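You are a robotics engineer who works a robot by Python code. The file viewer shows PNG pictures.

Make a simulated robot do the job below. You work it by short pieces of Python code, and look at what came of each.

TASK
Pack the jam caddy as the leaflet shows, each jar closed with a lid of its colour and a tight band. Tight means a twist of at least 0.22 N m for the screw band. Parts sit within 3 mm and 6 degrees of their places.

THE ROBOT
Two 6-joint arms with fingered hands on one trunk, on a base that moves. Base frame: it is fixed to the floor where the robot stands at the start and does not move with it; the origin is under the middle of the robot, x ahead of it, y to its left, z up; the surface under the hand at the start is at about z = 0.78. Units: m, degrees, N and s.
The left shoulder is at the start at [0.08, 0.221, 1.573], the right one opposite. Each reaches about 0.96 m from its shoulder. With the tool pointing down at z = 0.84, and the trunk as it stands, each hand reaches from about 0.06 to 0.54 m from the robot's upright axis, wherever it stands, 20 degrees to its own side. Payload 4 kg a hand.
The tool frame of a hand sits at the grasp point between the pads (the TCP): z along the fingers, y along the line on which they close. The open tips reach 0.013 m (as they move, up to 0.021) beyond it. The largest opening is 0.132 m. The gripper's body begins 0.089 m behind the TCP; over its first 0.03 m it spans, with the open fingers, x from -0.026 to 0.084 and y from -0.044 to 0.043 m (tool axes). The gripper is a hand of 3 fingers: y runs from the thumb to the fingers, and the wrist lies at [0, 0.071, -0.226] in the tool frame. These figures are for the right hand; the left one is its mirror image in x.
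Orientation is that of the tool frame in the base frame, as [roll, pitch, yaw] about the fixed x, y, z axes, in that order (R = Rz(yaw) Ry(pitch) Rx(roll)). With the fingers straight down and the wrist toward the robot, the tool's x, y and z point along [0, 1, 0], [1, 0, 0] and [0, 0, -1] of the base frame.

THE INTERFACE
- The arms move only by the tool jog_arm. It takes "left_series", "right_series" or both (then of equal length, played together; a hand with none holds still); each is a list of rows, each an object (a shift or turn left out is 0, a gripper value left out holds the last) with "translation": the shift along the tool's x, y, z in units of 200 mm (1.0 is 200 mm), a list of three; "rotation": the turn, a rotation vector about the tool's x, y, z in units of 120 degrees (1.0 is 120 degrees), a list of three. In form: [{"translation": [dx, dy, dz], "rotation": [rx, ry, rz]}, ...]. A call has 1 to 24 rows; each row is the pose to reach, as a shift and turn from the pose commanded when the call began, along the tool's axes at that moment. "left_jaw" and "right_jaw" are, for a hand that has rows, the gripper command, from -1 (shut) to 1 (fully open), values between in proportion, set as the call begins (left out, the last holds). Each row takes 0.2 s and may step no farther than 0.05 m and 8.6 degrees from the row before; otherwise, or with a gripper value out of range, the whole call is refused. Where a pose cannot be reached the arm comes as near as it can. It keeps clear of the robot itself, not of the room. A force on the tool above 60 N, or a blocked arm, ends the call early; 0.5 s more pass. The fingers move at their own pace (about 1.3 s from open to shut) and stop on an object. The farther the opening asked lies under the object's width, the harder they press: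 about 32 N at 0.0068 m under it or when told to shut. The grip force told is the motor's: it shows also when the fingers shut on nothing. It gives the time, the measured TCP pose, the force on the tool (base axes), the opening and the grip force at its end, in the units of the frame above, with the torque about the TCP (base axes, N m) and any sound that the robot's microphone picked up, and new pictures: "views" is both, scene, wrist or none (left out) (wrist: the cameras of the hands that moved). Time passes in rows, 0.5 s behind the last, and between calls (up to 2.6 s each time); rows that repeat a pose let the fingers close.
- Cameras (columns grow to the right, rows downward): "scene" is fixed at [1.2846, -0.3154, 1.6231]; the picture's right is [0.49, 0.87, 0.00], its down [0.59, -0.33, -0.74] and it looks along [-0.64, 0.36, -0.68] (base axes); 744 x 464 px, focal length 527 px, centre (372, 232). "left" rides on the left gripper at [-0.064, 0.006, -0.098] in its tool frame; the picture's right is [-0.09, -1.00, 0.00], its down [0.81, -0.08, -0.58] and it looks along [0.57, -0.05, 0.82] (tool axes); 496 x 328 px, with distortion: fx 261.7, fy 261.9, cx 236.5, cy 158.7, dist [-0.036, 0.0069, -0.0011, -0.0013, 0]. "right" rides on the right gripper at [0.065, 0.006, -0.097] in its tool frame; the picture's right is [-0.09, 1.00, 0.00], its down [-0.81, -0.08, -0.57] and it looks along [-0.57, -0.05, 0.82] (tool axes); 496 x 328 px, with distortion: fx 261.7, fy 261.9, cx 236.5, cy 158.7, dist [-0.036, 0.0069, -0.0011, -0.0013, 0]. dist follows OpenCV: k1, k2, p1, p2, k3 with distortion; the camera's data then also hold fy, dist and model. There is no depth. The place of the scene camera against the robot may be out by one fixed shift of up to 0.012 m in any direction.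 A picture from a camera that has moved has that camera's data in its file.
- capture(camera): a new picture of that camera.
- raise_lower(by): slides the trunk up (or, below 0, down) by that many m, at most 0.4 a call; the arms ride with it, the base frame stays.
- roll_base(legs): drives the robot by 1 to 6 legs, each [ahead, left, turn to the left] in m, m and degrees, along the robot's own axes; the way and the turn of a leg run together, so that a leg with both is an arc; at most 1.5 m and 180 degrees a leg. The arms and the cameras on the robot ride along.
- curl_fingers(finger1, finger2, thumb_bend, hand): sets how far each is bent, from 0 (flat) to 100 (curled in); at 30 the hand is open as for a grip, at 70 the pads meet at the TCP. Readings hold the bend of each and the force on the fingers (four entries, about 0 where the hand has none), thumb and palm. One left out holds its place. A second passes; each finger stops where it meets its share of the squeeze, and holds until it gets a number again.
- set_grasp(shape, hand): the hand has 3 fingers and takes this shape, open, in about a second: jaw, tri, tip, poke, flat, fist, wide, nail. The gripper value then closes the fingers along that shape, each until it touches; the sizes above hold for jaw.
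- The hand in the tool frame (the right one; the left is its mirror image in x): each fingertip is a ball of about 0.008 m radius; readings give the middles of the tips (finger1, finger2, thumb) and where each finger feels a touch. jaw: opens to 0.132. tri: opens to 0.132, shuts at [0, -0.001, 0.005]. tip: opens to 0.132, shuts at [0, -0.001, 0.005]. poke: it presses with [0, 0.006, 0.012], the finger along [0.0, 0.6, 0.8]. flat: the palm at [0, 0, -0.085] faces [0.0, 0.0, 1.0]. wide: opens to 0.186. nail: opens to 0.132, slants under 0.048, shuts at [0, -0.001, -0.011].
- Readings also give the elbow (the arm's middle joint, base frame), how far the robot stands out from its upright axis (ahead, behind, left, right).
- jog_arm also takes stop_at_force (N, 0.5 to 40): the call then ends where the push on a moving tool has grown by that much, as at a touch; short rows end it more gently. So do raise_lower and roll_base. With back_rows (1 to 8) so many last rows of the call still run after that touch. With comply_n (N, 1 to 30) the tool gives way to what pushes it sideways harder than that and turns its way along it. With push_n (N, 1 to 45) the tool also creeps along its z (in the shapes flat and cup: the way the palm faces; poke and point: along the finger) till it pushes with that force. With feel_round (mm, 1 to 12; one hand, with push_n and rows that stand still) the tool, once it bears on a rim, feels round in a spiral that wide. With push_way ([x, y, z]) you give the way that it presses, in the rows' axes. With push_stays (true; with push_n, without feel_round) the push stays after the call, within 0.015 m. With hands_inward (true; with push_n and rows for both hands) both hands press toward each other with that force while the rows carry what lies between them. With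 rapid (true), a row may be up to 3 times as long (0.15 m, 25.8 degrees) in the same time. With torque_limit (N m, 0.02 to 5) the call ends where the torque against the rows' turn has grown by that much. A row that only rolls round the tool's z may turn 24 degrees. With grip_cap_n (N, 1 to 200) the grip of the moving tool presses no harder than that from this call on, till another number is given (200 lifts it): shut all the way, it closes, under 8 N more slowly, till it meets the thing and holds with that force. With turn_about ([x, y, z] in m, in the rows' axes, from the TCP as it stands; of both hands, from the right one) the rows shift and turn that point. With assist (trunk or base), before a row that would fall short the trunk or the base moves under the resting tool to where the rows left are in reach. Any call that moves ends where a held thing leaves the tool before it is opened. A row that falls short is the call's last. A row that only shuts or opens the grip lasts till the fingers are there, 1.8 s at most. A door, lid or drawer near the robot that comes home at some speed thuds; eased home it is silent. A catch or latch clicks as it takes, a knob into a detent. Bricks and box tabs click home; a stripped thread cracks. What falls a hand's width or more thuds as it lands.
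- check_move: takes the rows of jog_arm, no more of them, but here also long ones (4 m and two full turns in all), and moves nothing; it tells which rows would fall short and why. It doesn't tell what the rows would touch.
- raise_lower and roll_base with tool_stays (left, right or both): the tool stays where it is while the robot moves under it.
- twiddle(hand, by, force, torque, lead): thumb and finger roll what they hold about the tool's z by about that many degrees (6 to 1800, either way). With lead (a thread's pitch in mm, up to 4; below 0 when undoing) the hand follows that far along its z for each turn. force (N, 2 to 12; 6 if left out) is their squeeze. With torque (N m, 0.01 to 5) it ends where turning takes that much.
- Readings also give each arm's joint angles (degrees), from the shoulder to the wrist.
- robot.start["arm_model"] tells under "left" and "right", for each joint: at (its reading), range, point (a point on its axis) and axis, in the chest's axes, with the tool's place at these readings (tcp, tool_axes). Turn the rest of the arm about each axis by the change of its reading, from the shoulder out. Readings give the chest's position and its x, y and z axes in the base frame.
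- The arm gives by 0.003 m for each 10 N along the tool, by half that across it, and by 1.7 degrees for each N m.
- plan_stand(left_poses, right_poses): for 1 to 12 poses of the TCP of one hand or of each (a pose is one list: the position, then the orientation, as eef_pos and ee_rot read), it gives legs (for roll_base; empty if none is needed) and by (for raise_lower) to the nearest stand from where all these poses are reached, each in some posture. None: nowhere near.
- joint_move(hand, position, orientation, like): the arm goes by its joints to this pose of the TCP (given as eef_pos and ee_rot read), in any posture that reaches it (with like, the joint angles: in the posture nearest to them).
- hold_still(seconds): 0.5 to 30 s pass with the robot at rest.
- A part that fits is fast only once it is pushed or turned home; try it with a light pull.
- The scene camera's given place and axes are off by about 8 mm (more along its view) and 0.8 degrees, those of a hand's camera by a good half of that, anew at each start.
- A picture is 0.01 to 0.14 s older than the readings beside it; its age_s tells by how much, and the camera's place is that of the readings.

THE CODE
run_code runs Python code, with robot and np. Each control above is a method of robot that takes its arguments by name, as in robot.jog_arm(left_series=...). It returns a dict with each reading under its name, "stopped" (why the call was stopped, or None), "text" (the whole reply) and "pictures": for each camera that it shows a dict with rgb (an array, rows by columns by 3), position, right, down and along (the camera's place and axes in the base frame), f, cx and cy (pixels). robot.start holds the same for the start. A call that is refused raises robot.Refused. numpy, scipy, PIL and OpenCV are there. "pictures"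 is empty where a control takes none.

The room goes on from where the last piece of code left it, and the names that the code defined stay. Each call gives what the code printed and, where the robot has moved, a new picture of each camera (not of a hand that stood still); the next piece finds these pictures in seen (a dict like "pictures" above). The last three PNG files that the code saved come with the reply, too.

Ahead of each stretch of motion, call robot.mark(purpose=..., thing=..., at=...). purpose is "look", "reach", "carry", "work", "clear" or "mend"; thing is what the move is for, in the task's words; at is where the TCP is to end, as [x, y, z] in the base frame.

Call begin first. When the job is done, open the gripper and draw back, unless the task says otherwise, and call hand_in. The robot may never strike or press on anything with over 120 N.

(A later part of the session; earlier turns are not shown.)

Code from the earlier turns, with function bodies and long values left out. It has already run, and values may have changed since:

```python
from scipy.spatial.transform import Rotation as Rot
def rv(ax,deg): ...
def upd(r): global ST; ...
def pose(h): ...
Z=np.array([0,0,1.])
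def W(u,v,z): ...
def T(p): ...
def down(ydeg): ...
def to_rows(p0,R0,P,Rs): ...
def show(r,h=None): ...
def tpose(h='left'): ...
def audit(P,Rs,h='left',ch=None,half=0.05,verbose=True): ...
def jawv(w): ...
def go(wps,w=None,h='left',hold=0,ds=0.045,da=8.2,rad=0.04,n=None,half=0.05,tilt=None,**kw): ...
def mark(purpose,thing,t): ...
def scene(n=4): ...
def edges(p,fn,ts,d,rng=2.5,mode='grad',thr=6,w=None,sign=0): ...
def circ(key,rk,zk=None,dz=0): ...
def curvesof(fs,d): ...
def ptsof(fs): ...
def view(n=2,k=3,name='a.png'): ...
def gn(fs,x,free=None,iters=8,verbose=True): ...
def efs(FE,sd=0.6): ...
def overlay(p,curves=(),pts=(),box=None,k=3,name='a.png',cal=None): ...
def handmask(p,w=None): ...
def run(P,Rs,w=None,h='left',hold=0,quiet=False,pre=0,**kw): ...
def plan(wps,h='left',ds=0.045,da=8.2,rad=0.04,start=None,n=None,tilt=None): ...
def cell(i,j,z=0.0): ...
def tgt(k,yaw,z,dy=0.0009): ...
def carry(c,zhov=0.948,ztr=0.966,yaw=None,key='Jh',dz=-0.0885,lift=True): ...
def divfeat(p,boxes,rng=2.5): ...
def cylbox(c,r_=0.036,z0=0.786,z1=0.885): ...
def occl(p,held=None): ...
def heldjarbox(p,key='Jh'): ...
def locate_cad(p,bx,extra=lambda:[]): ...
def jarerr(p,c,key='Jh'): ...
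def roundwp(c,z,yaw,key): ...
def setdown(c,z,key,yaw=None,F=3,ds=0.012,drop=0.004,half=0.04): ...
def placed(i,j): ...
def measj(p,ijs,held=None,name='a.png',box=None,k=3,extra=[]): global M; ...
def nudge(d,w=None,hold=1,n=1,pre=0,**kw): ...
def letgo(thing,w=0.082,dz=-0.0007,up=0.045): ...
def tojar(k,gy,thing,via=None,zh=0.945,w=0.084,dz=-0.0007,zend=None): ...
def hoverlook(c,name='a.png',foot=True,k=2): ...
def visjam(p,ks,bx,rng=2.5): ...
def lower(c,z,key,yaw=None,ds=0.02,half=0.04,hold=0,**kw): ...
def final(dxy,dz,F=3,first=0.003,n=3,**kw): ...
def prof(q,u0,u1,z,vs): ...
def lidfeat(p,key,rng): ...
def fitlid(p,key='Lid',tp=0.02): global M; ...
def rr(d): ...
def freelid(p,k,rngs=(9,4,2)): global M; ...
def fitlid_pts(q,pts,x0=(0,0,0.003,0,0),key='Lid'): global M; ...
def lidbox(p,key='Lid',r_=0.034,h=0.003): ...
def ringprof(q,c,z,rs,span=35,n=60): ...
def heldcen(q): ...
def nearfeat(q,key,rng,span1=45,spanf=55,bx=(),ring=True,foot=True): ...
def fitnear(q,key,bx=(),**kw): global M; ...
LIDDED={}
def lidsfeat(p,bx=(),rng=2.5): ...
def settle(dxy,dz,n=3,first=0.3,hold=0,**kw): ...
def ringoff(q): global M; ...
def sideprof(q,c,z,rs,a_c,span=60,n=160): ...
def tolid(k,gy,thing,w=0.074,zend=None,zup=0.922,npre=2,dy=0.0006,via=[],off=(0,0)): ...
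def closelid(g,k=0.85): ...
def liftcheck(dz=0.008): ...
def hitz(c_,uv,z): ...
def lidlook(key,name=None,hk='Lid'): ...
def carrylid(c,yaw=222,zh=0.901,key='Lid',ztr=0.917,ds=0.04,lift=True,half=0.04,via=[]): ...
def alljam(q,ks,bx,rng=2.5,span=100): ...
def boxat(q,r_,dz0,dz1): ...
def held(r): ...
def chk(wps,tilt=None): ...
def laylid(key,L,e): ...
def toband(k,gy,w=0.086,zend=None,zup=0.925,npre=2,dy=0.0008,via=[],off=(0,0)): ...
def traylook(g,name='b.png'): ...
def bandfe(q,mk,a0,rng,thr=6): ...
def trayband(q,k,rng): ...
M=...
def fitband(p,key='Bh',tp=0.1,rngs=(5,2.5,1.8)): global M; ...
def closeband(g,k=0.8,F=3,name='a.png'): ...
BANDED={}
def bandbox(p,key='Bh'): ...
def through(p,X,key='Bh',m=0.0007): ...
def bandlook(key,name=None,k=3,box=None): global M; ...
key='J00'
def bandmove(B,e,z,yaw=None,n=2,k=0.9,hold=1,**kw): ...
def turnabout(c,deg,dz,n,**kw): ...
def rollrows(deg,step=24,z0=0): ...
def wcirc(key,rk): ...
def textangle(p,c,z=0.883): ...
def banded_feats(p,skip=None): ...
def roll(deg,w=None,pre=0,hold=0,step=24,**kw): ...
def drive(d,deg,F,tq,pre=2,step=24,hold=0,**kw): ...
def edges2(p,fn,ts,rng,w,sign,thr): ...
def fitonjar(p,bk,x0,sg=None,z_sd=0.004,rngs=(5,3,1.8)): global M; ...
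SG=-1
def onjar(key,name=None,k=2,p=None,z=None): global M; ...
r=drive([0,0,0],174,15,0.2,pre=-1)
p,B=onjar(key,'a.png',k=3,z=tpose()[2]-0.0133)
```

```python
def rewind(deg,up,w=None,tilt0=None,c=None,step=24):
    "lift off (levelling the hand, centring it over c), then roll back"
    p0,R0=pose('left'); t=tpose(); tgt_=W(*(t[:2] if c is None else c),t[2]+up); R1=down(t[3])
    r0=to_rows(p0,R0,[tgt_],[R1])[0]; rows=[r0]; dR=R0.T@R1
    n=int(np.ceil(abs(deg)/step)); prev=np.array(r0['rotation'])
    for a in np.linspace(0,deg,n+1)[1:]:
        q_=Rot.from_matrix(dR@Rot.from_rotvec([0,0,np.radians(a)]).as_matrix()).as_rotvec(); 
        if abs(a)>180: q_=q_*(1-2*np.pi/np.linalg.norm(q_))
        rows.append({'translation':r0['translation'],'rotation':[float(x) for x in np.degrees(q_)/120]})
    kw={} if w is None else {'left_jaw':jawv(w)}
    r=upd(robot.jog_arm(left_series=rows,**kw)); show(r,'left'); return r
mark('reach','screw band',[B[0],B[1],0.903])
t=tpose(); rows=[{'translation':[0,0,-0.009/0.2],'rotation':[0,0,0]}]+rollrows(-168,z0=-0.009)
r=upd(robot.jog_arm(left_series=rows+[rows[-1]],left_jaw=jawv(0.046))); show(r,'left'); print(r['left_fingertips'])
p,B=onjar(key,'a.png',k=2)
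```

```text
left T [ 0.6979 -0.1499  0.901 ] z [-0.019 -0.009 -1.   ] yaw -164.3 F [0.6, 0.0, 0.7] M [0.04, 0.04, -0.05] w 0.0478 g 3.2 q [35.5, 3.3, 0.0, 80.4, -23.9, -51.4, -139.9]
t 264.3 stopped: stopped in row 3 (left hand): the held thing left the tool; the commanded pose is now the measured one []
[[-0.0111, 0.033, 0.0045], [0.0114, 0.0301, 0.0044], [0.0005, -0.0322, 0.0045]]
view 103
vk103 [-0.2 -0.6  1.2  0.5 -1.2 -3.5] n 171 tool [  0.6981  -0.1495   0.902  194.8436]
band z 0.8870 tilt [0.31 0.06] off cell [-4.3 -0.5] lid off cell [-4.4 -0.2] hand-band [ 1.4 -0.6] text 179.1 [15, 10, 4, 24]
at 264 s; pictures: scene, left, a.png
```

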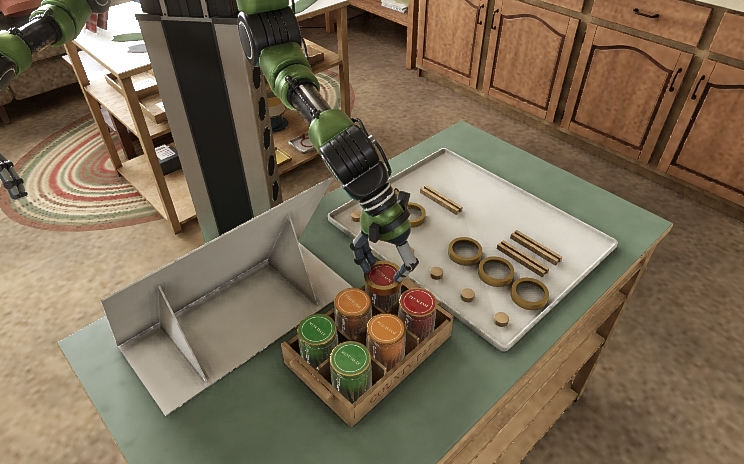

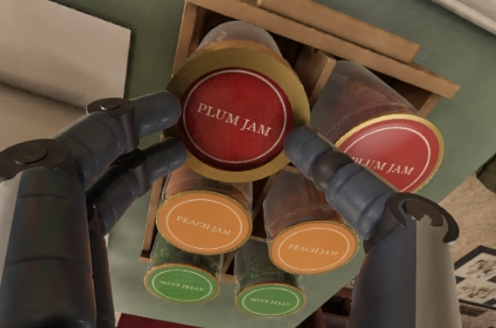

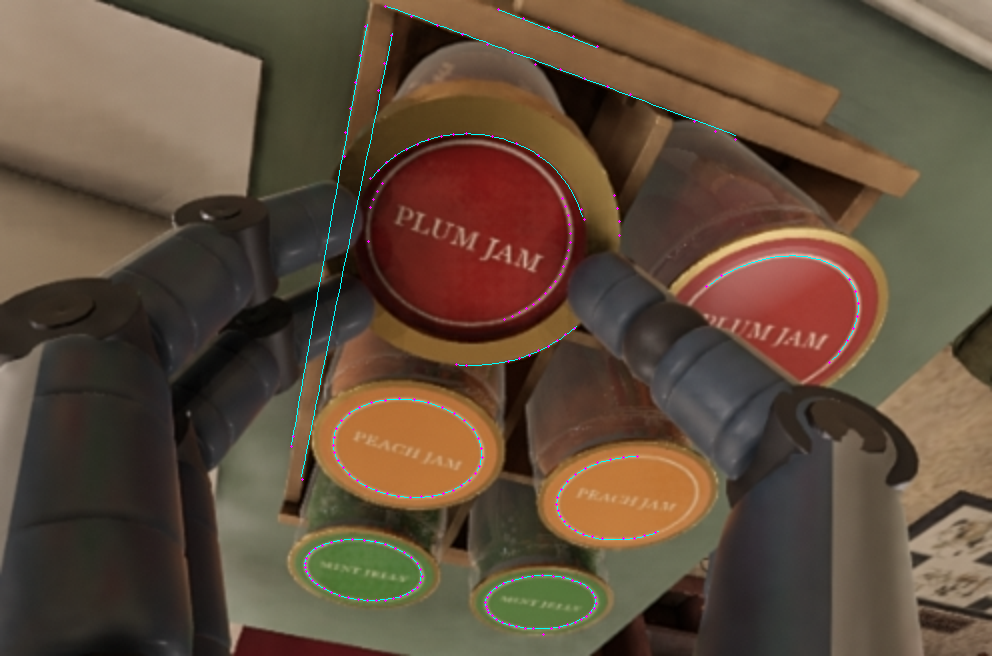

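```python
t=tpose(); mark('mend','screw band',[B[0],B[1],0.908])
P,Rs=plan([[t[0],t[1],0.909,t[3]]],n=1); P2,Rs2=plan([[B[0],B[1],0.909,t[3]]],n=1,start=(P[-1],Rs[-1]))
r=run(np.r_[P,P2],np.r_[Rs,Rs2],w=0.0495,hold=0); print(r['left_fingertips'],r['left_finger forces'])
if r['stopped'] is None and tpose()[2]>0.906:
    r=roll(-160,hold=1,w=0.046); p,B=onjar(key,'a.png',k=2)
```

```text
left T [ 0.6983 -0.1484  0.9092] z [ 0.002  0.    -1.   ] yaw -165.9 F [0.1, -0.5, 0.1] M [-0.01, -0.02, -0.01] w 0.0488 g 0.1 q [35.5, 2.2, 0.0, 82.8, -23.6, -50.9, -141.7]
t 265.2 stopped: None []
   err mm [1.6 0.5 0.2] chest z 1.5772
[[-0.0122, 0.0329, 0.0053], [0.012, 0.0322, 0.0048], [-0.0003, -0.0332, 0.0041]] [0.0, 0.0, 0.0, 0.0, 0.0, 0.1]
left T [ 0.6971 -0.1487  0.9087] z [ 0.003 -0.    -1.   ] yaw -5.8 F [0.7, 0.0, 0.8] M [0.02, -0.01, -0.01] w 0.0463 g 0.0 q [40.5, 26.5, 0.0, 49.1, 2.8, -115.2, 4.1]
t 267.2 stopped: None []
   fingers [0.0, 0.1, 0.0, 0.0, 0.0, 0.0] None [[-0.0123, 0.0308, 0.0049], [0.0123, 0.0315, 0.0052], [-0.0002, -0.0324, 0.0041]]
view 104
vk104 [ 0.3 -0.   0.7 -0.  -0.2 -0.1] n 20 tool [  0.6978  -0.1484   0.9086 354.0969]
band z 0.8861 tilt [-0.19  0.28] off cell [-3.8 -0.5] lid off cell [-4.1 -0.1] hand-band [0.6 0.6] text 179.3 [28, 20, 6, 50]
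at 267 s; pictures: scene, left, a.png
```

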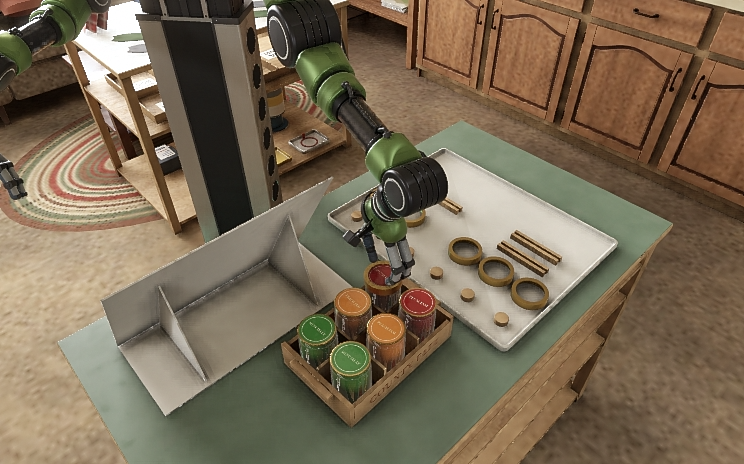

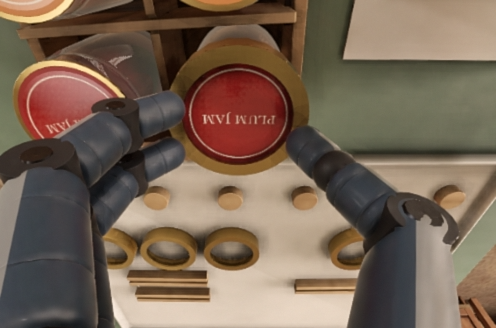

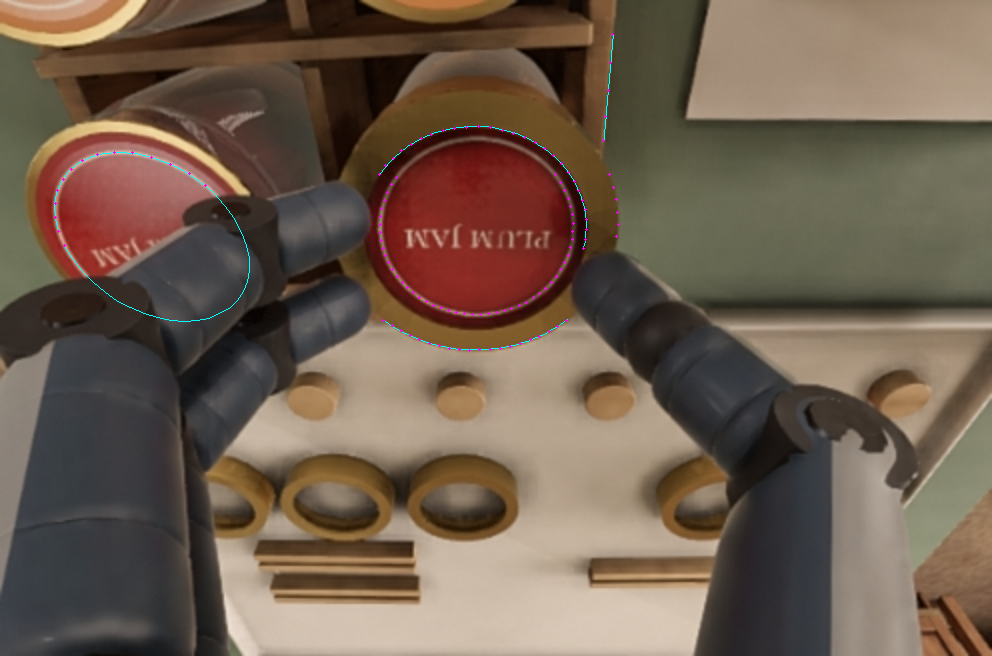

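```python
PT=[np.radians(-1.6),0,0]
def press_turn(c,z,deg,F,tq,pre=2,step=8.4,tilt=None,lead=0.0,approach=True,**kw):
    p0,R0=pose('left'); t=tpose(); tilt=PT if tilt is None else tilt; P=[];Rs=[]
    n=int(np.ceil(deg/step)); Rt=Rot.from_rotvec(tilt).as_matrix()
    if approach:
        for a in [0]*(1+pre)+list(np.linspace(0,deg,n+1)[1:]):
            R=down(t[3]-a)@Rt; P.append(W(c[0],c[1],z-lead*a/360)-R@[0,0,0.014]); Rs.append(R)
    else:
        C=W(c[0],c[1],0)
        for a in [0]*pre+list(np.linspace(0,deg,n+1)[1:]):
            Q=rv(Z,-a); P.append(C+Q@(p0-C)); Rs.append(Q@R0)
    P=np.array(P); Rs=np.array(Rs); assert audit(P,Rs,half=0.035) and len(P)<=24
    r=run(P,Rs,push_n=F,torque_limit=tq,**kw); print('   fingers',r['left_finger forces'],r.get('left_touch'),r['left_fingertips']); return r
mark('work','screw band',[B[0],B[1],0.899])
r=press_turn(B,0.8872,166,25,0.22)
p,B=onjar(key,'a.png',k=3,z=tpose()[2]-0.0137)
```

```text
audit n=23 stretch 0.688 jointmargin 3 bend>=48 stand 0.047 column 0.128 jump 12 ok
left T [ 0.6989 -0.1475  0.901 ] z [ 0.012 -0.001 -1.   ] yaw -5.7 F [-2.0, -0.2, 5.2] M [-0.05, 0.16, 0.0] w 0.0472 g 0.1 q [40.4, 26.6, 0.0, 47.7, 2.7, -113.4, 4.1]
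t 268.3 stopped: stopped in row 3 (left hand): the torque grew by the amount asked; the commanded pose is now the measured one []
   err mm [ 1.4  1.4 -0.2] chest z 1.5765
   fingers [0.0, 0.0, 0.0, 0.0, 4.8, 0.1] [None, None, [0.0002, -0.0364, 0.0134]] [[-0.0123, 0.0308, 0.0049], [0.0123, 0.0315, 0.0052], [-0.0003, -0.0327, 0.0043]]
view 105
vk105 [-0.3 -0.5  0.1 -0.1  0.2 -0.3] n 18 tool [  0.698   -0.1484   0.9007 354.1903]
band z 0.8864 tilt [-0.18  0.38] off cell [-3.7 -0.7] lid off cell [-4.1 -0.2] hand-band [0.8 0.8] text 179.4 [26, 21, 3, 46]
at 268 s; pictures: scene, left, a.png
```

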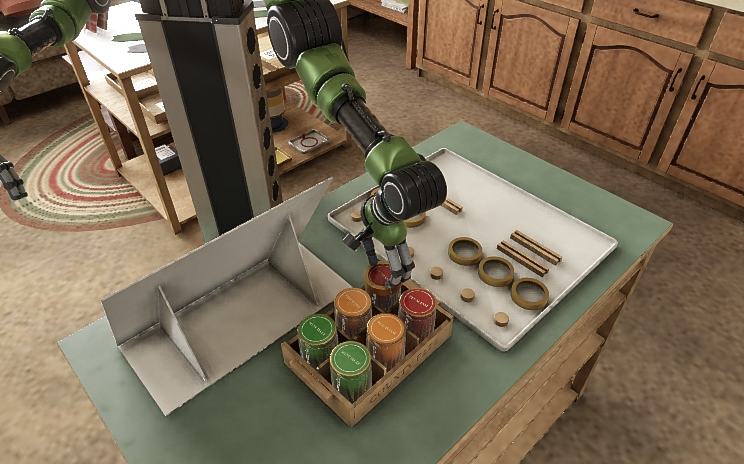

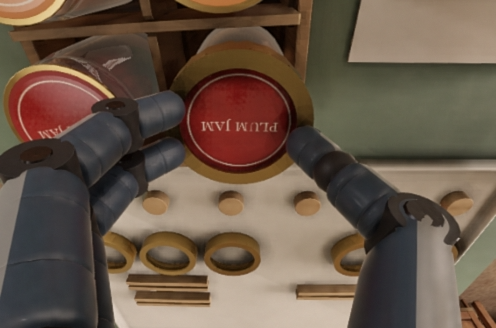

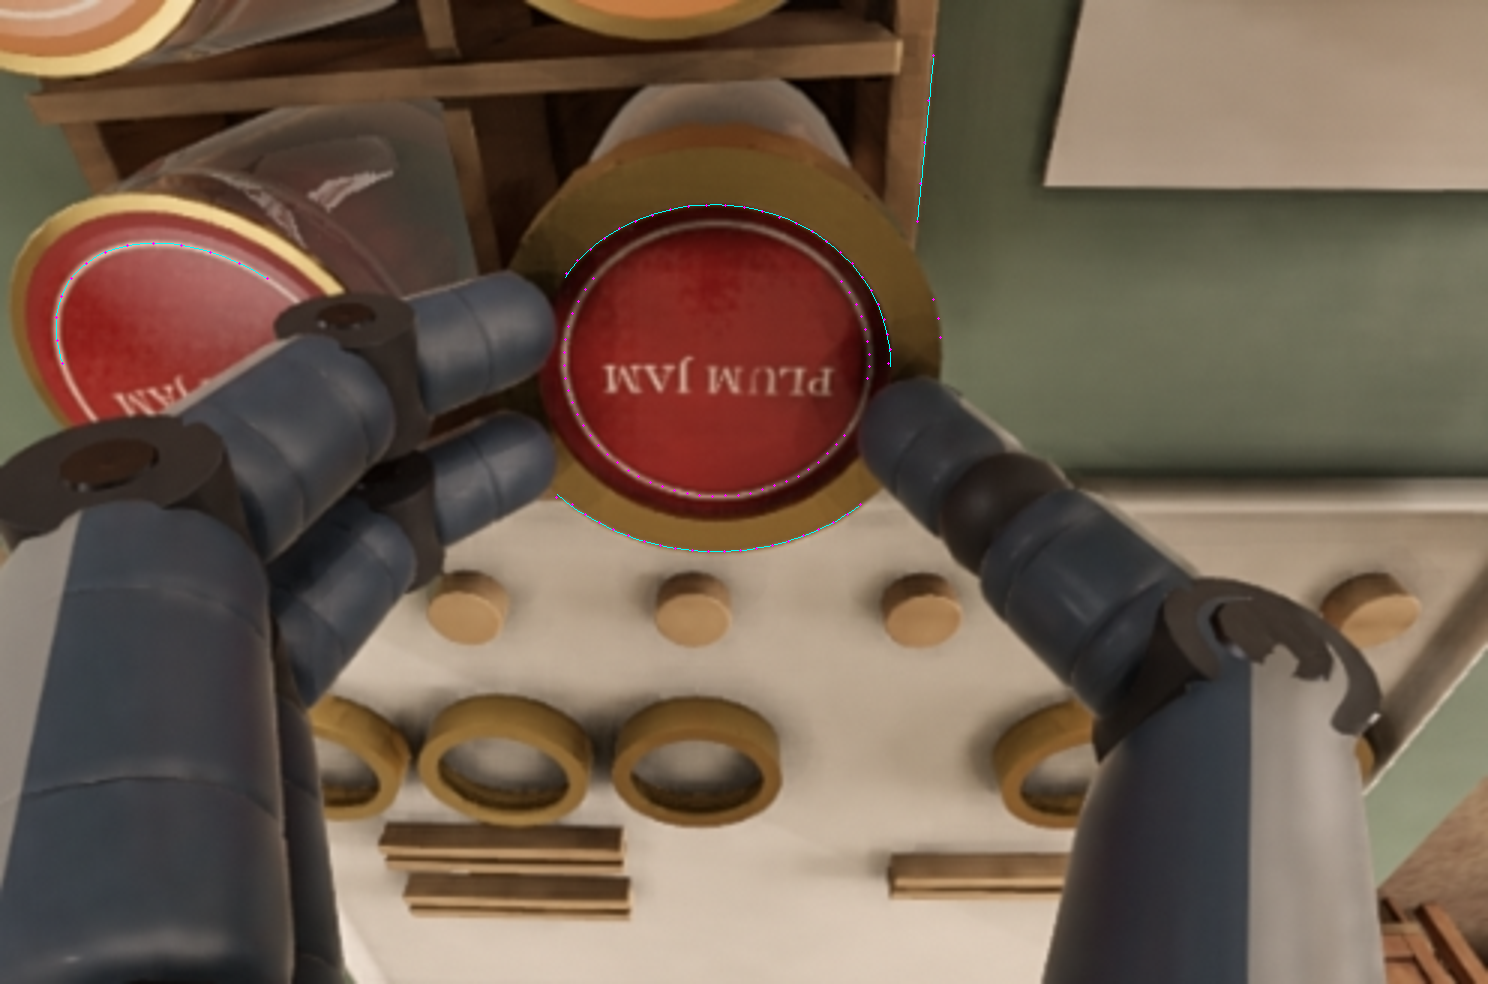

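```python
r=press_turn(tpose()[:2]+[0.0002,0],None,164,25,0.22,approach=False,pre=2)
print(r['text'].split('\n')[-2:])
p,B=onjar(key,'a.png',k=3,z=tpose()[2]-0.0137)
```

```text
audit n=22 stretch 0.691 jointmargin 3 bend>=48 stand 0.044 column 0.128 jump 11 ok
left T [ 0.7015 -0.149   0.8985] z [-0.     0.005 -1.   ] yaw -156.7 F [-1.7, -0.5, 5.7] M [-0.06, 0.23, -0.02] w 0.0468 g 0.0 q [34.1, 4.3, 0.0, 78.6, -30.4, -54.2, -129.0]
t 273.2 stopped: stopped in row 22 (left hand): the torque grew by the amount asked; the commanded pose is now the measured one []
   err mm [ 3.1 -0.7 -2.2] chest z 1.5759
   fingers [6.3, 0.0, 0.1, 0.0, 0.0, 0.0] [[-0.0103, 0.0322, 0.0149], None, None] [[-0.0118, 0.0317, 0.0058], [0.0123, 0.0315, 0.0052], [-0.0003, -0.0327, 0.0043]]
['chest axes: [[0.8065, -0.5912, -0.0011], [0.5912, 0.8065, -0.0005], [0.0012, -0.0002, 1.0]]', 'stopped in row 22 (left hand): the torque grew by the amount asked; the commanded pose is now the measured one']
view 106
vk106 [-0.4 -0.5  0.6 -0.5  0.6  0.1] n 186 tool [  0.7008  -0.1497   0.8988 203.2928]
band z 0.8837 tilt [-0.79  0.7 ] off cell [-2.5 -0.4] lid off cell [-2.9 -0.2] hand-band [ 2.4 -0.9] text 174.8 [3, 21, 5, 37]
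at 273 s; pictures: scene, left, a.png
```

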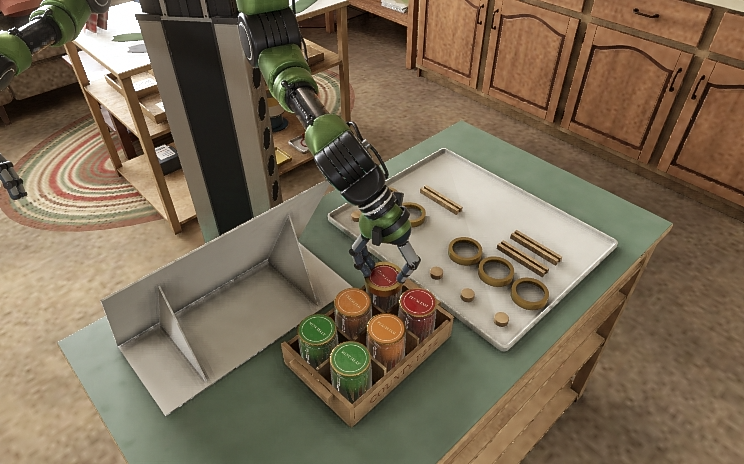

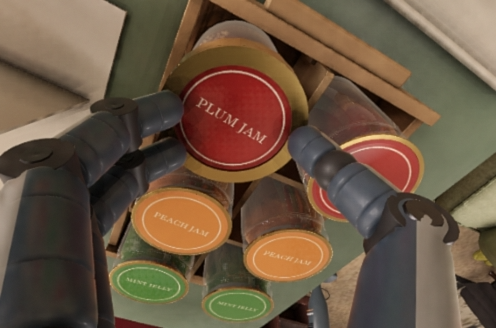

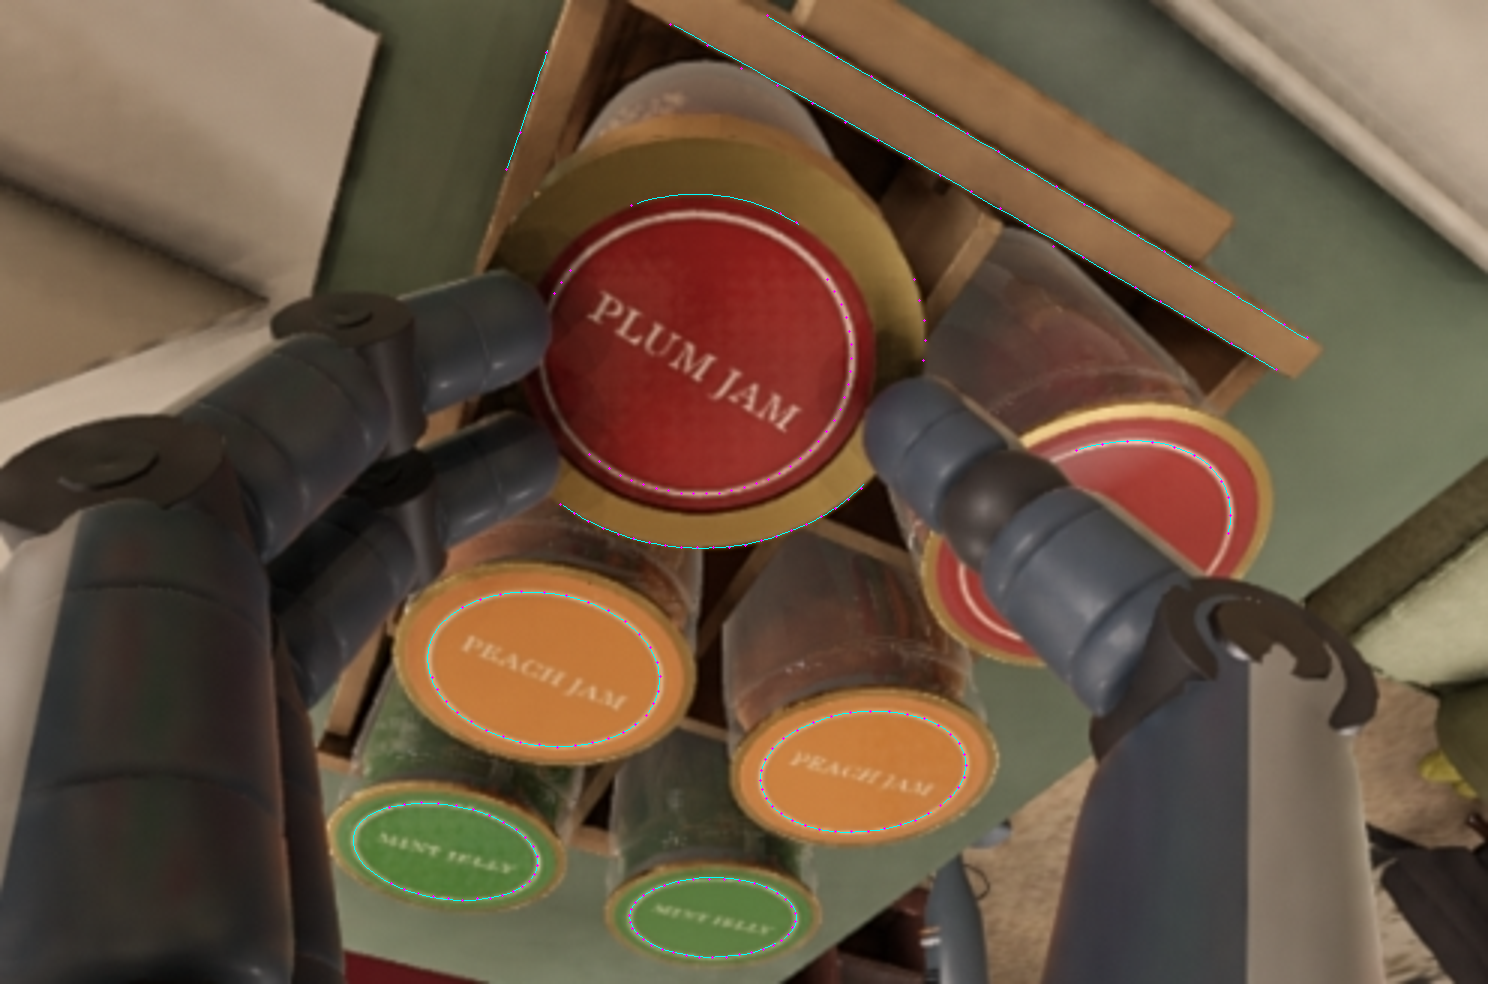

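```python
PT=[np.radians(-0.7),0,0]; t=tpose()
P,Rs=plan([[t[0],t[1],t[2],t[3]]],n=1,tilt=PT)
r=run(P,Rs,hold=2,push_n=35,push_stays=True); print(r['left_finger forces'],r.get('left_touch'))
def twist(deg,n,shift=(0,0),F=35,tq=0.45,hold=1,c=None,**kw):
    p0,R0=pose('left'); t=tpose(); C=W(*(t[:2] if c is None else c[:2]),0); d=W(shift[0],shift[1],0)-W(0,0,0); P=[];Rs=[]
    for f in np.linspace(0,1,n+1)[1:]:
        Q=rv(Z,-deg*f); P.append(C+Q@(p0-C)+d*f); Rs.append(Q@R0)
    P=np.array(P); Rs=np.array(Rs); assert audit(P,Rs,half=0.035)
    r=run(P,Rs,hold=hold,push_n=F,torque_limit=tq,**kw); print('   fingers',r['left_finger forces'],r.get('left_touch')); return r
r=twist(12,3,(0.0015,0.0003))
p,B=onjar(key,'a.png',k=3,z=0.8845)
```

```text
left T [ 0.7    -0.1495  0.8977] z [-0.014 -0.012 -1.   ] yaw -156.9 F [-5.1, 1.0, 30.2] M [-0.23, 0.6, -0.01] w 0.0478 g 0.0 q [34.7, 5.4, 0.0, 76.7, -29.0, -53.5, -129.9]
t 274.2 stopped: None []
   err mm [-0.9  0.1 -1.1] chest z 1.5778
[16.1, 8.1, 0.0, 0.1, 6.3, 0.0] [[-0.0124, 0.0312, 0.0149], [0.0107, 0.0313, 0.0141], [-0.0016, -0.0334, 0.0132]]
audit n=3 stretch 0.612 jointmargin 26 bend>=48 stand 0.045 column 0.130 jump 6 ok
left T [ 0.703  -0.1536  0.8973] z [-0.026 -0.018 -0.999] yaw -167.8 F [-2.4, -8.7, 36.1] M [-0.35, 0.98, 0.42] w 0.0458 g 0.1 q [36.5, 5.1, 0.0, 77.2, -20.3, -48.7, -145.0]
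t 275.7 stopped: None []
   err mm [ 1.5 -4.3 -0.4] chest z 1.5769
   fingers [24.7, 8.0, 0.0, 0.0, 3.8, 0.0] [[-0.0124, 0.0335, 0.0146], [0.0102, 0.0288, 0.0154], [0.0008, -0.032, 0.0128]]
view 107
vk107 [ 0.3  0.  -0.   0.3  0.1 -0.1] n 191 tool [  0.7037  -0.1541   0.8975 192.1793]
band z 0.8839 tilt [-0.56  1.19] off cell [-2.3  0.1] lid off cell [-2.6 -0. ] hand-band [ 5.1 -5.8] text 173.7 [10, 19, 5, 43]
at 276 s; pictures: scene, right, left, a.png
```

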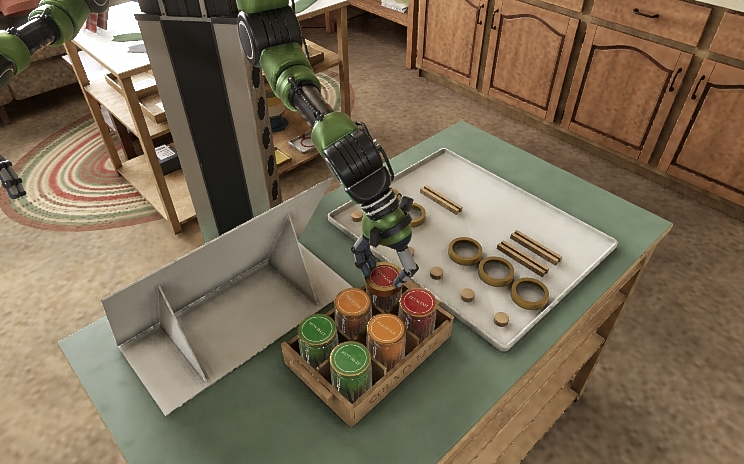

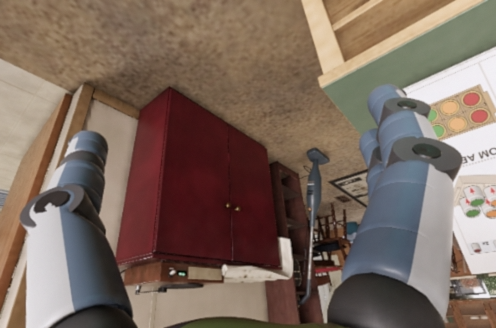

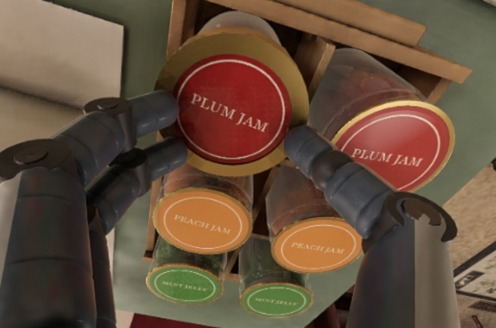

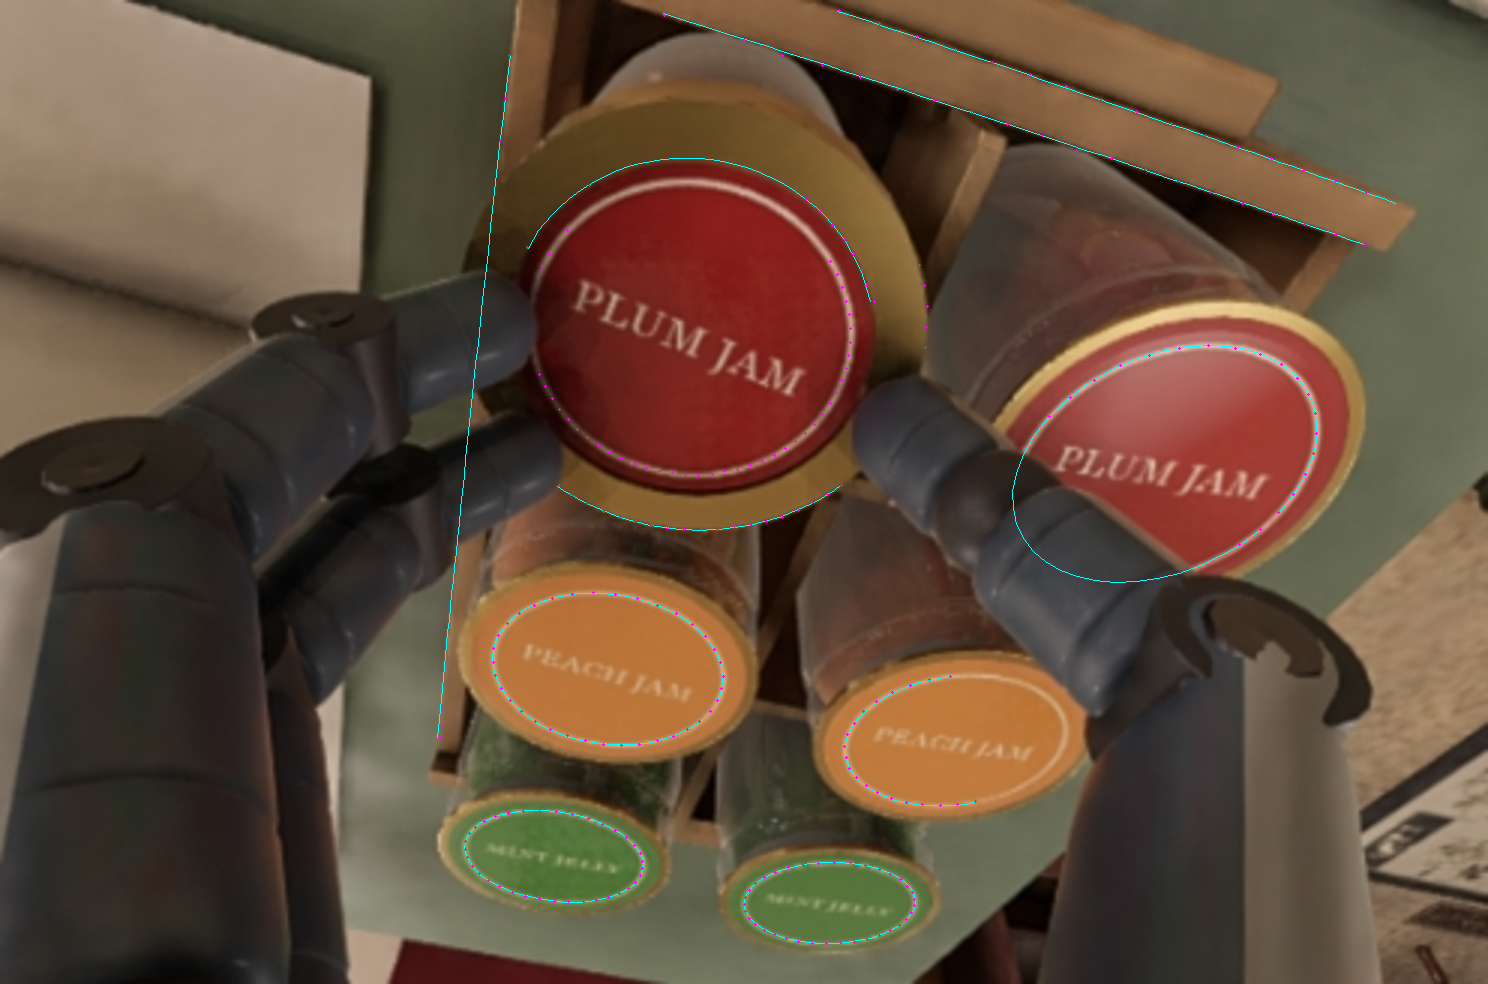

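```python
import inspect
p,B=onjar('J00',name='a.png',k=2,z=0.8843)
print(tpose(),B,cell(0,0))
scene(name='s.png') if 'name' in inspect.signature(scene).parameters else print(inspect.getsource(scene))
```

```text
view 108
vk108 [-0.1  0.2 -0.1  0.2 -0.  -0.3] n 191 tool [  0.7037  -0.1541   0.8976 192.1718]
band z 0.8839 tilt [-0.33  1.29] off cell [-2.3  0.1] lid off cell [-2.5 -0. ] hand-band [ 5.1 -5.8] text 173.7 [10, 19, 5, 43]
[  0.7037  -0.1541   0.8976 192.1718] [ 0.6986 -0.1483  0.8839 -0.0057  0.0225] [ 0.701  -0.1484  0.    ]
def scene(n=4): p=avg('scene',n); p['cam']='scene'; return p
at 276 s; pictures: a.png
```

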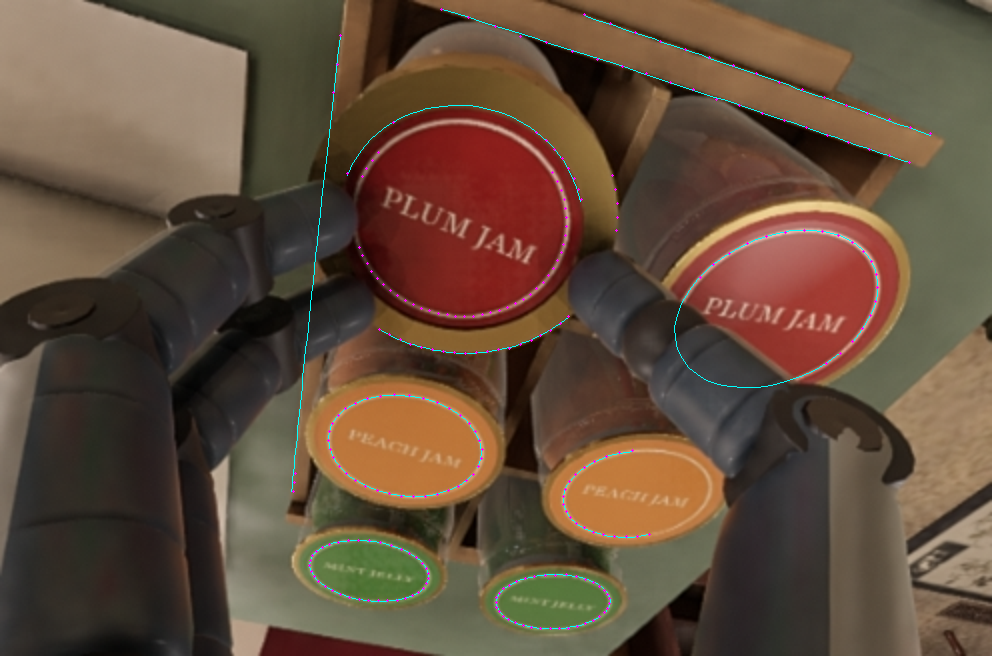

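```python
def unload(dxy,back,zs,**kw):
    p0,R0=pose('left'); d=W(dxy[0],dxy[1],0)-W(0,0,0); P=[];Rs=[]
    for i,z in enumerate(zs):
        f=min(1,(i+1)/2); P.append(p0+d*f+[0,0,z]); Rs.append(rv(Z,back*f)@R0)
    r=run(np.array(P),np.array(Rs),**kw); print('   fingers',r['left_finger forces'],r.get('left_touch')); return r
t=tpose(); mark('clear','screw band',[t[0],t[1],0.912])
r=unload((-0.0003,-0.0015),1.0,[0.003,0.007,0.011,0.017,0.025])
p,B=onjar('J00',name='a.png',k=2,z=0.8843)
```

```text
left T [ 0.7033 -0.1504  0.9064] z [-0.015 -0.003 -1.   ] yaw -167.6 F [-0.7, -0.1, 1.0] M [0.03, 0.01, -0.02] w 0.0466 g 0.1 q [35.9, 3.4, 0.0, 80.8, -21.5, -50.3, -144.5]
t 277.4 stopped: None []
   err mm [ -0.2   5.1 -16.2] chest z 1.5769
   fingers [0.0, 0.0, 0.1, 0.0, 0.1, 0.1] None
view 109
vk109 [-0.9 -0.6 -0.1 -0.8  0.2  0.1] n 189 tool [  0.7019  -0.1511   0.9054 192.402 ]
band z 0.8852 tilt [-0.24 -0.37] off cell [-2.3  0.5] lid off cell [-2.5  0.2] hand-band [ 3.3 -3.2] text 173.4 [4, 20, 0, 19]
at 277 s; pictures: scene, right, left, a.png
```

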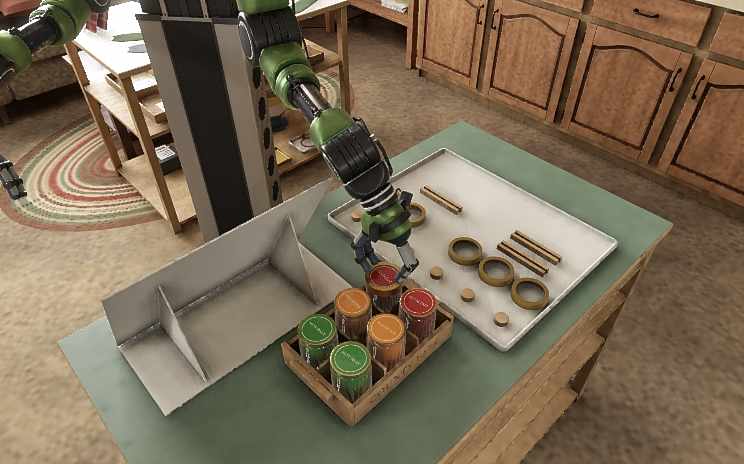

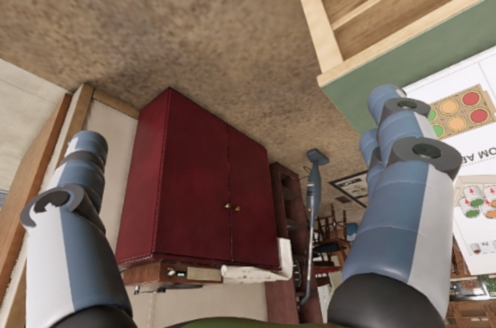

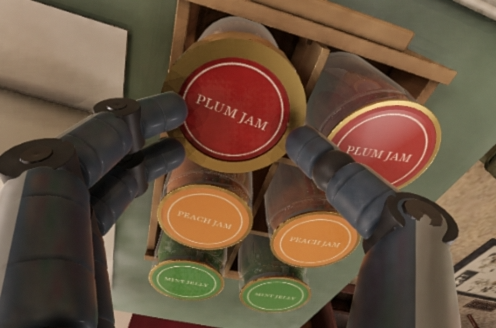

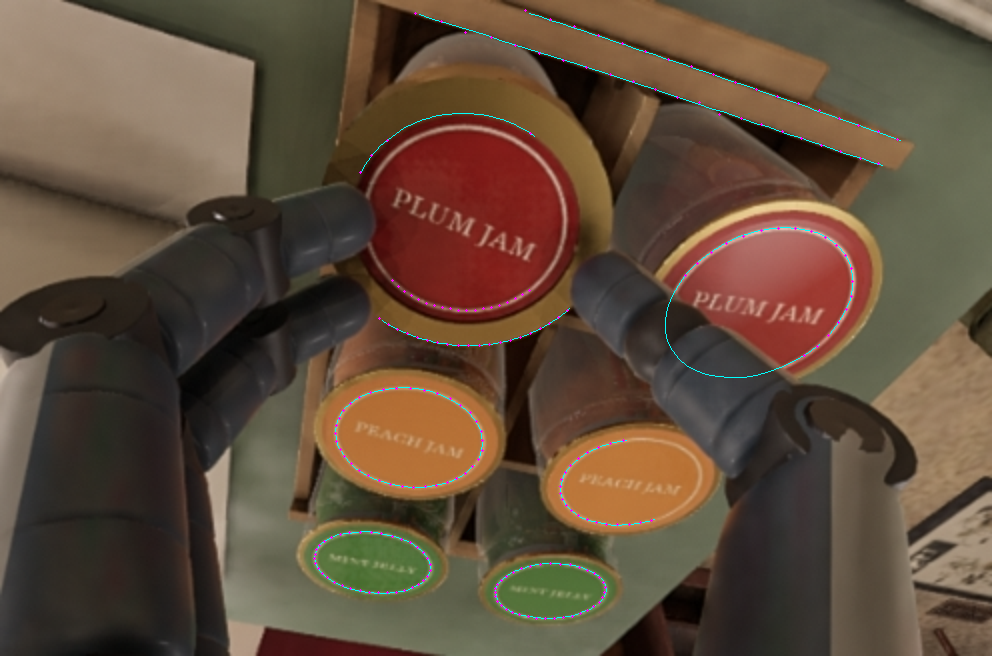

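```python
M['B00'][:]=[*(cell(0,0)[:2]+[-0.0024,0.0003]),0.8843,0,0]
g=tgt('B00',213,0.8848,dy=0.0008)
mark('mend','jar (0,0): centre it in its cell',g)
r=go([[g[0],g[1],0.906,213],[g[0],g[1],0.8852,213]],w=0.086,rad=0.004,ds=0.012,hold=1,half=0.052)
p,B=onjar('J00',name='a.png',k=2,z=0.8843)
print(((np.array(g[:3])-tpose()[:3])*1000).round(1))
```

```text
audit n=6 stretch 0.622 jointmargin 30 bend>=51 stand 0.037 column 0.129 jump 10 ok
left T [ 0.6987 -0.1472  0.8851] z [ 0.003 -0.002 -1.   ] yaw -147.0 F [-0.2, -0.6, -0.2] M [0.01, 0.02, 0.04] w 0.0846 g 0.0 q [33.3, 5.7, 0.0, 74.4, -35.7, -57.1, -116.5]
t 279.0 stopped: None []
   err mm [-0.5  0.5 -0.1] chest z 1.5767
view 110
vk110 [ 0.5 -0.4 -0.2  0.2 -0.3 -0.2] n 172 tool [  0.6996  -0.1475   0.8849 212.9525]
band z 0.8844 tilt [-0.43  0.42] off cell [-2.3  0.3] lid off cell [-2.5  0.2] hand-band [0.9 0.6] text 173.7 [24, 26, 20, 50]
[-0.3 -0.2 -0.1]
at 279 s; pictures: scene, left, a.png
```

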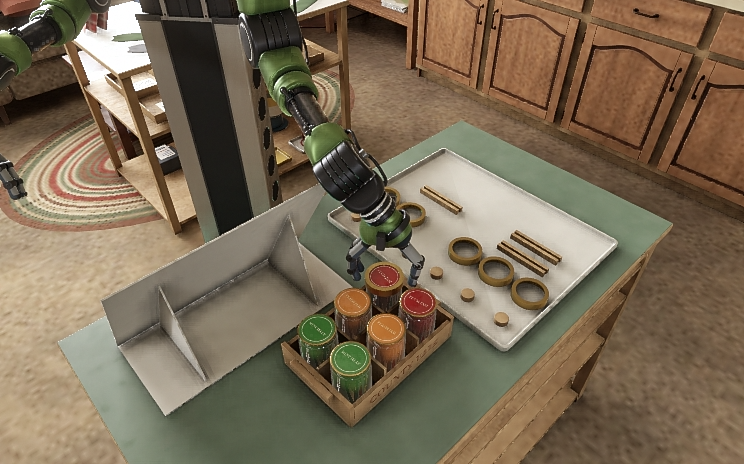

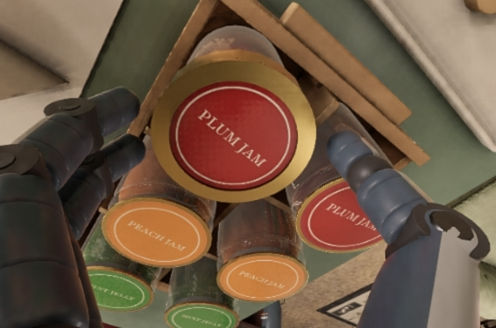

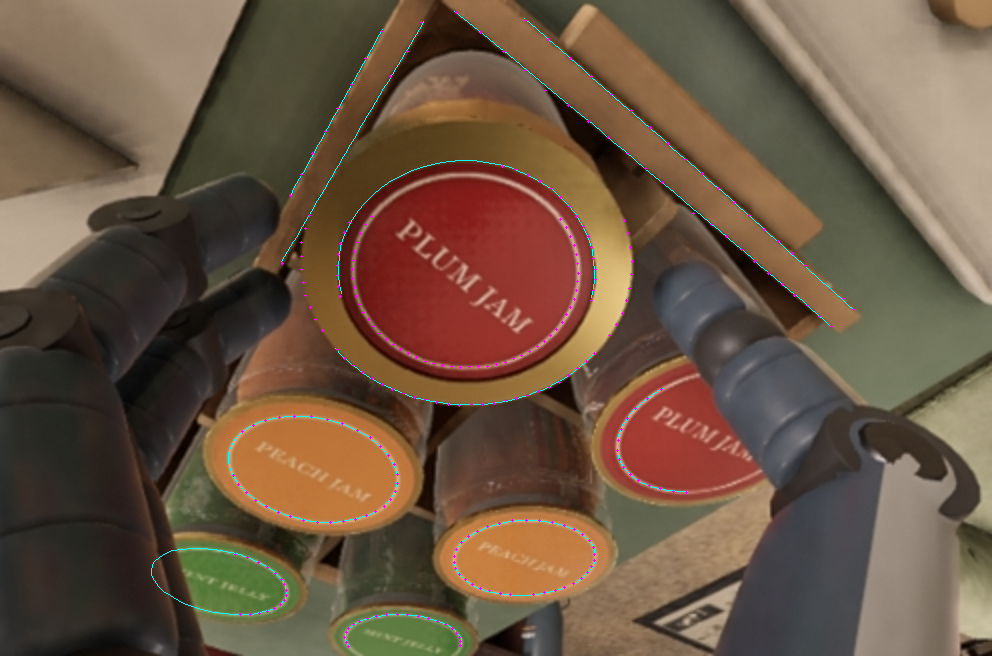

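```python
r=nudge([0,0,0],w=0.064,hold=2,grip_cap_n=12); print(r['left_finger forces'],r.get('left_touch'))
p0,R0=pose('left'); ds_=[[0.0005,0,0.002],[0.0024,-0.0003,0.0025],[0.0024,-0.0003,0.001],[0.0024,-0.0003,0.0]]
r=run(np.array([p0+W(*d)-W(0,0,0) for d in ds_]),np.array([R0]*4),hold=1); print(r['left_finger forces'])
p,B=onjar('J00',name='a.png',k=2,z=0.8843)
```

```text
left T [ 0.6987 -0.1473  0.8848] z [ 0.    -0.004 -1.   ] yaw -147.0 F [0.4, 0.0, 0.9] M [-0.06, 0.03, -0.03] w 0.0666 g 11.1 q [33.3, 5.8, 0.0, 74.3, -35.5, -57.1, -116.6]
t 280.9 stopped: None []
   err mm [-0.9  0.3 -0.1] chest z 1.5767
[5.5, 5.0, 0.0, 0.1, 10.6, 0.1] [[-0.0098, 0.0361, 0.0052], [0.0099, 0.0369, 0.0047], [-0.0022, -0.035, 0.0028]]
left T [ 0.7016 -0.1474  0.8845] z [ 0.001 -0.005 -1.   ] yaw -147.1 F [-1.0, 0.3, 0.6] M [-0.14, 0.09, -0.03] w 0.0666 g 11.5 q [33.4, 6.2, 0.0, 73.7, -35.5, -56.9, -116.7]
t 282.0 stopped: None []
   err mm [ 0.6  0.2 -0.3] chest z 1.5768
[6.9, 5.2, 0.1, 0.0, 11.7, 0.0]
view 111
vk111 [ 0.  -0.4  0.4 -0.   0.3  0.2] n 159 tool [  0.702   -0.1478   0.8844 212.8635]
band z 0.8850 tilt [ 0.01 -0.25] off cell [-1.   0.4] lid off cell [-1.   0.1] hand-band [2.  0.3] text 173.9 [24, 26, 5, 50]
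at 282 s; pictures: scene, left, a.png
```

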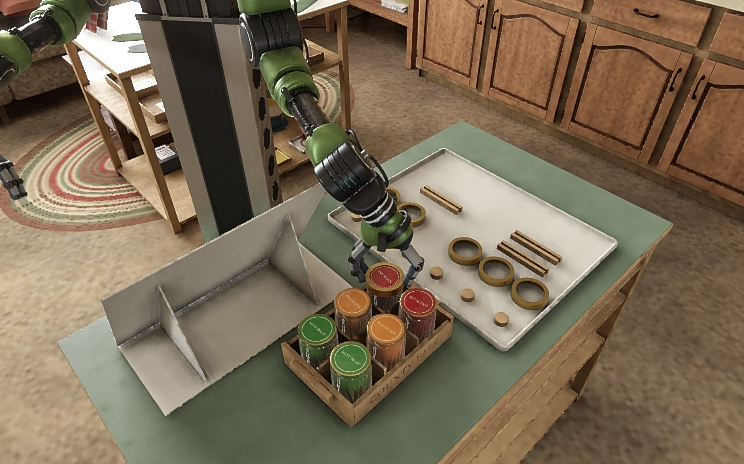

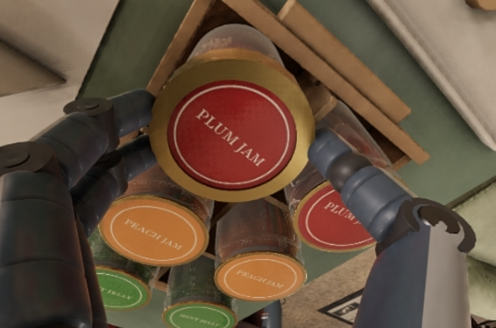

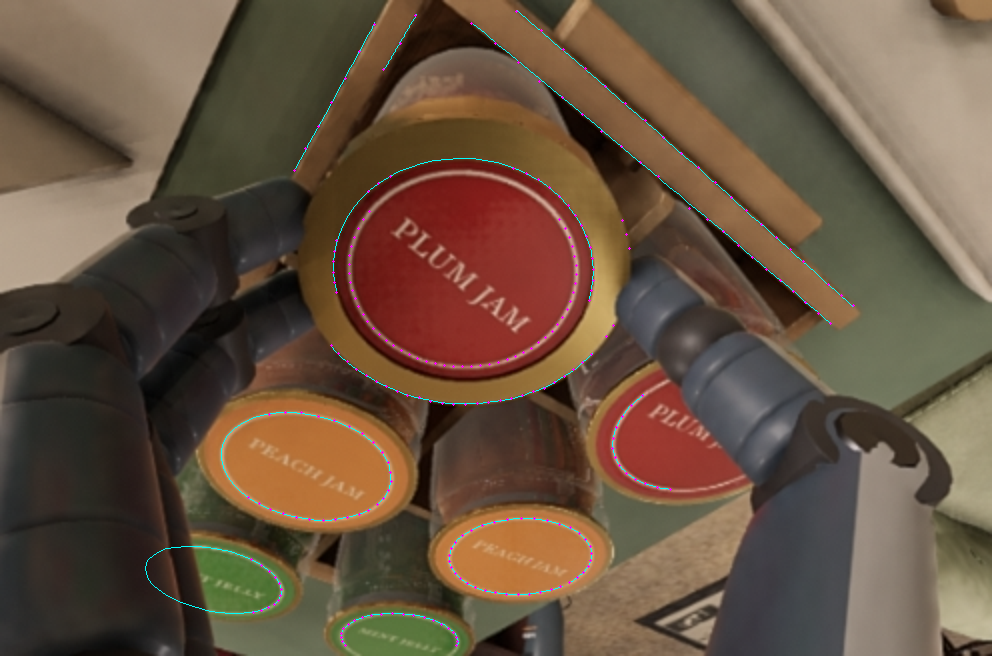

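```python
BANDED['J00']='B00'; M['B00'][2:]=[0.8845,0,0]
r,g=toband(1,238)
p=traylook(g)
```

```text
audit n=12 stretch 0.617 jointmargin 36 bend>=39 stand 0.046 column 0.078 jump 7 ok
left T [0.5391 0.092  0.8044] z [ 0.003  0.002 -1.   ] yaw -121.9 F [0.0, -0.8, -0.8] M [0.0, 0.01, 0.0] w 0.0851 g 0.0 q [71.5, -10.3, 0.0, 76.9, -38.0, -38.7, -118.8]
t 286.1 stopped: None []
   err mm [-1.5 -0.1  0.5] chest z 1.5764
view 112
rms 1.25 n 71 it 7
vk112 [ 1.   0.2  0.2  0.3 -0.7 -1.8] tool [  0.5407   0.0917   0.8045 238.0506]
rms 1.02 n 55 it 5
vk112 [ 0.2  0.1  0.5  0.1  0.1 -1.1] tool [  0.5399   0.0918   0.8049 238.0913]
to go mm [ 0.7  0.3 -1.7] tips z [0.7997 0.7998 0.8011]
at 286 s; pictures: scene, left, b.png
```

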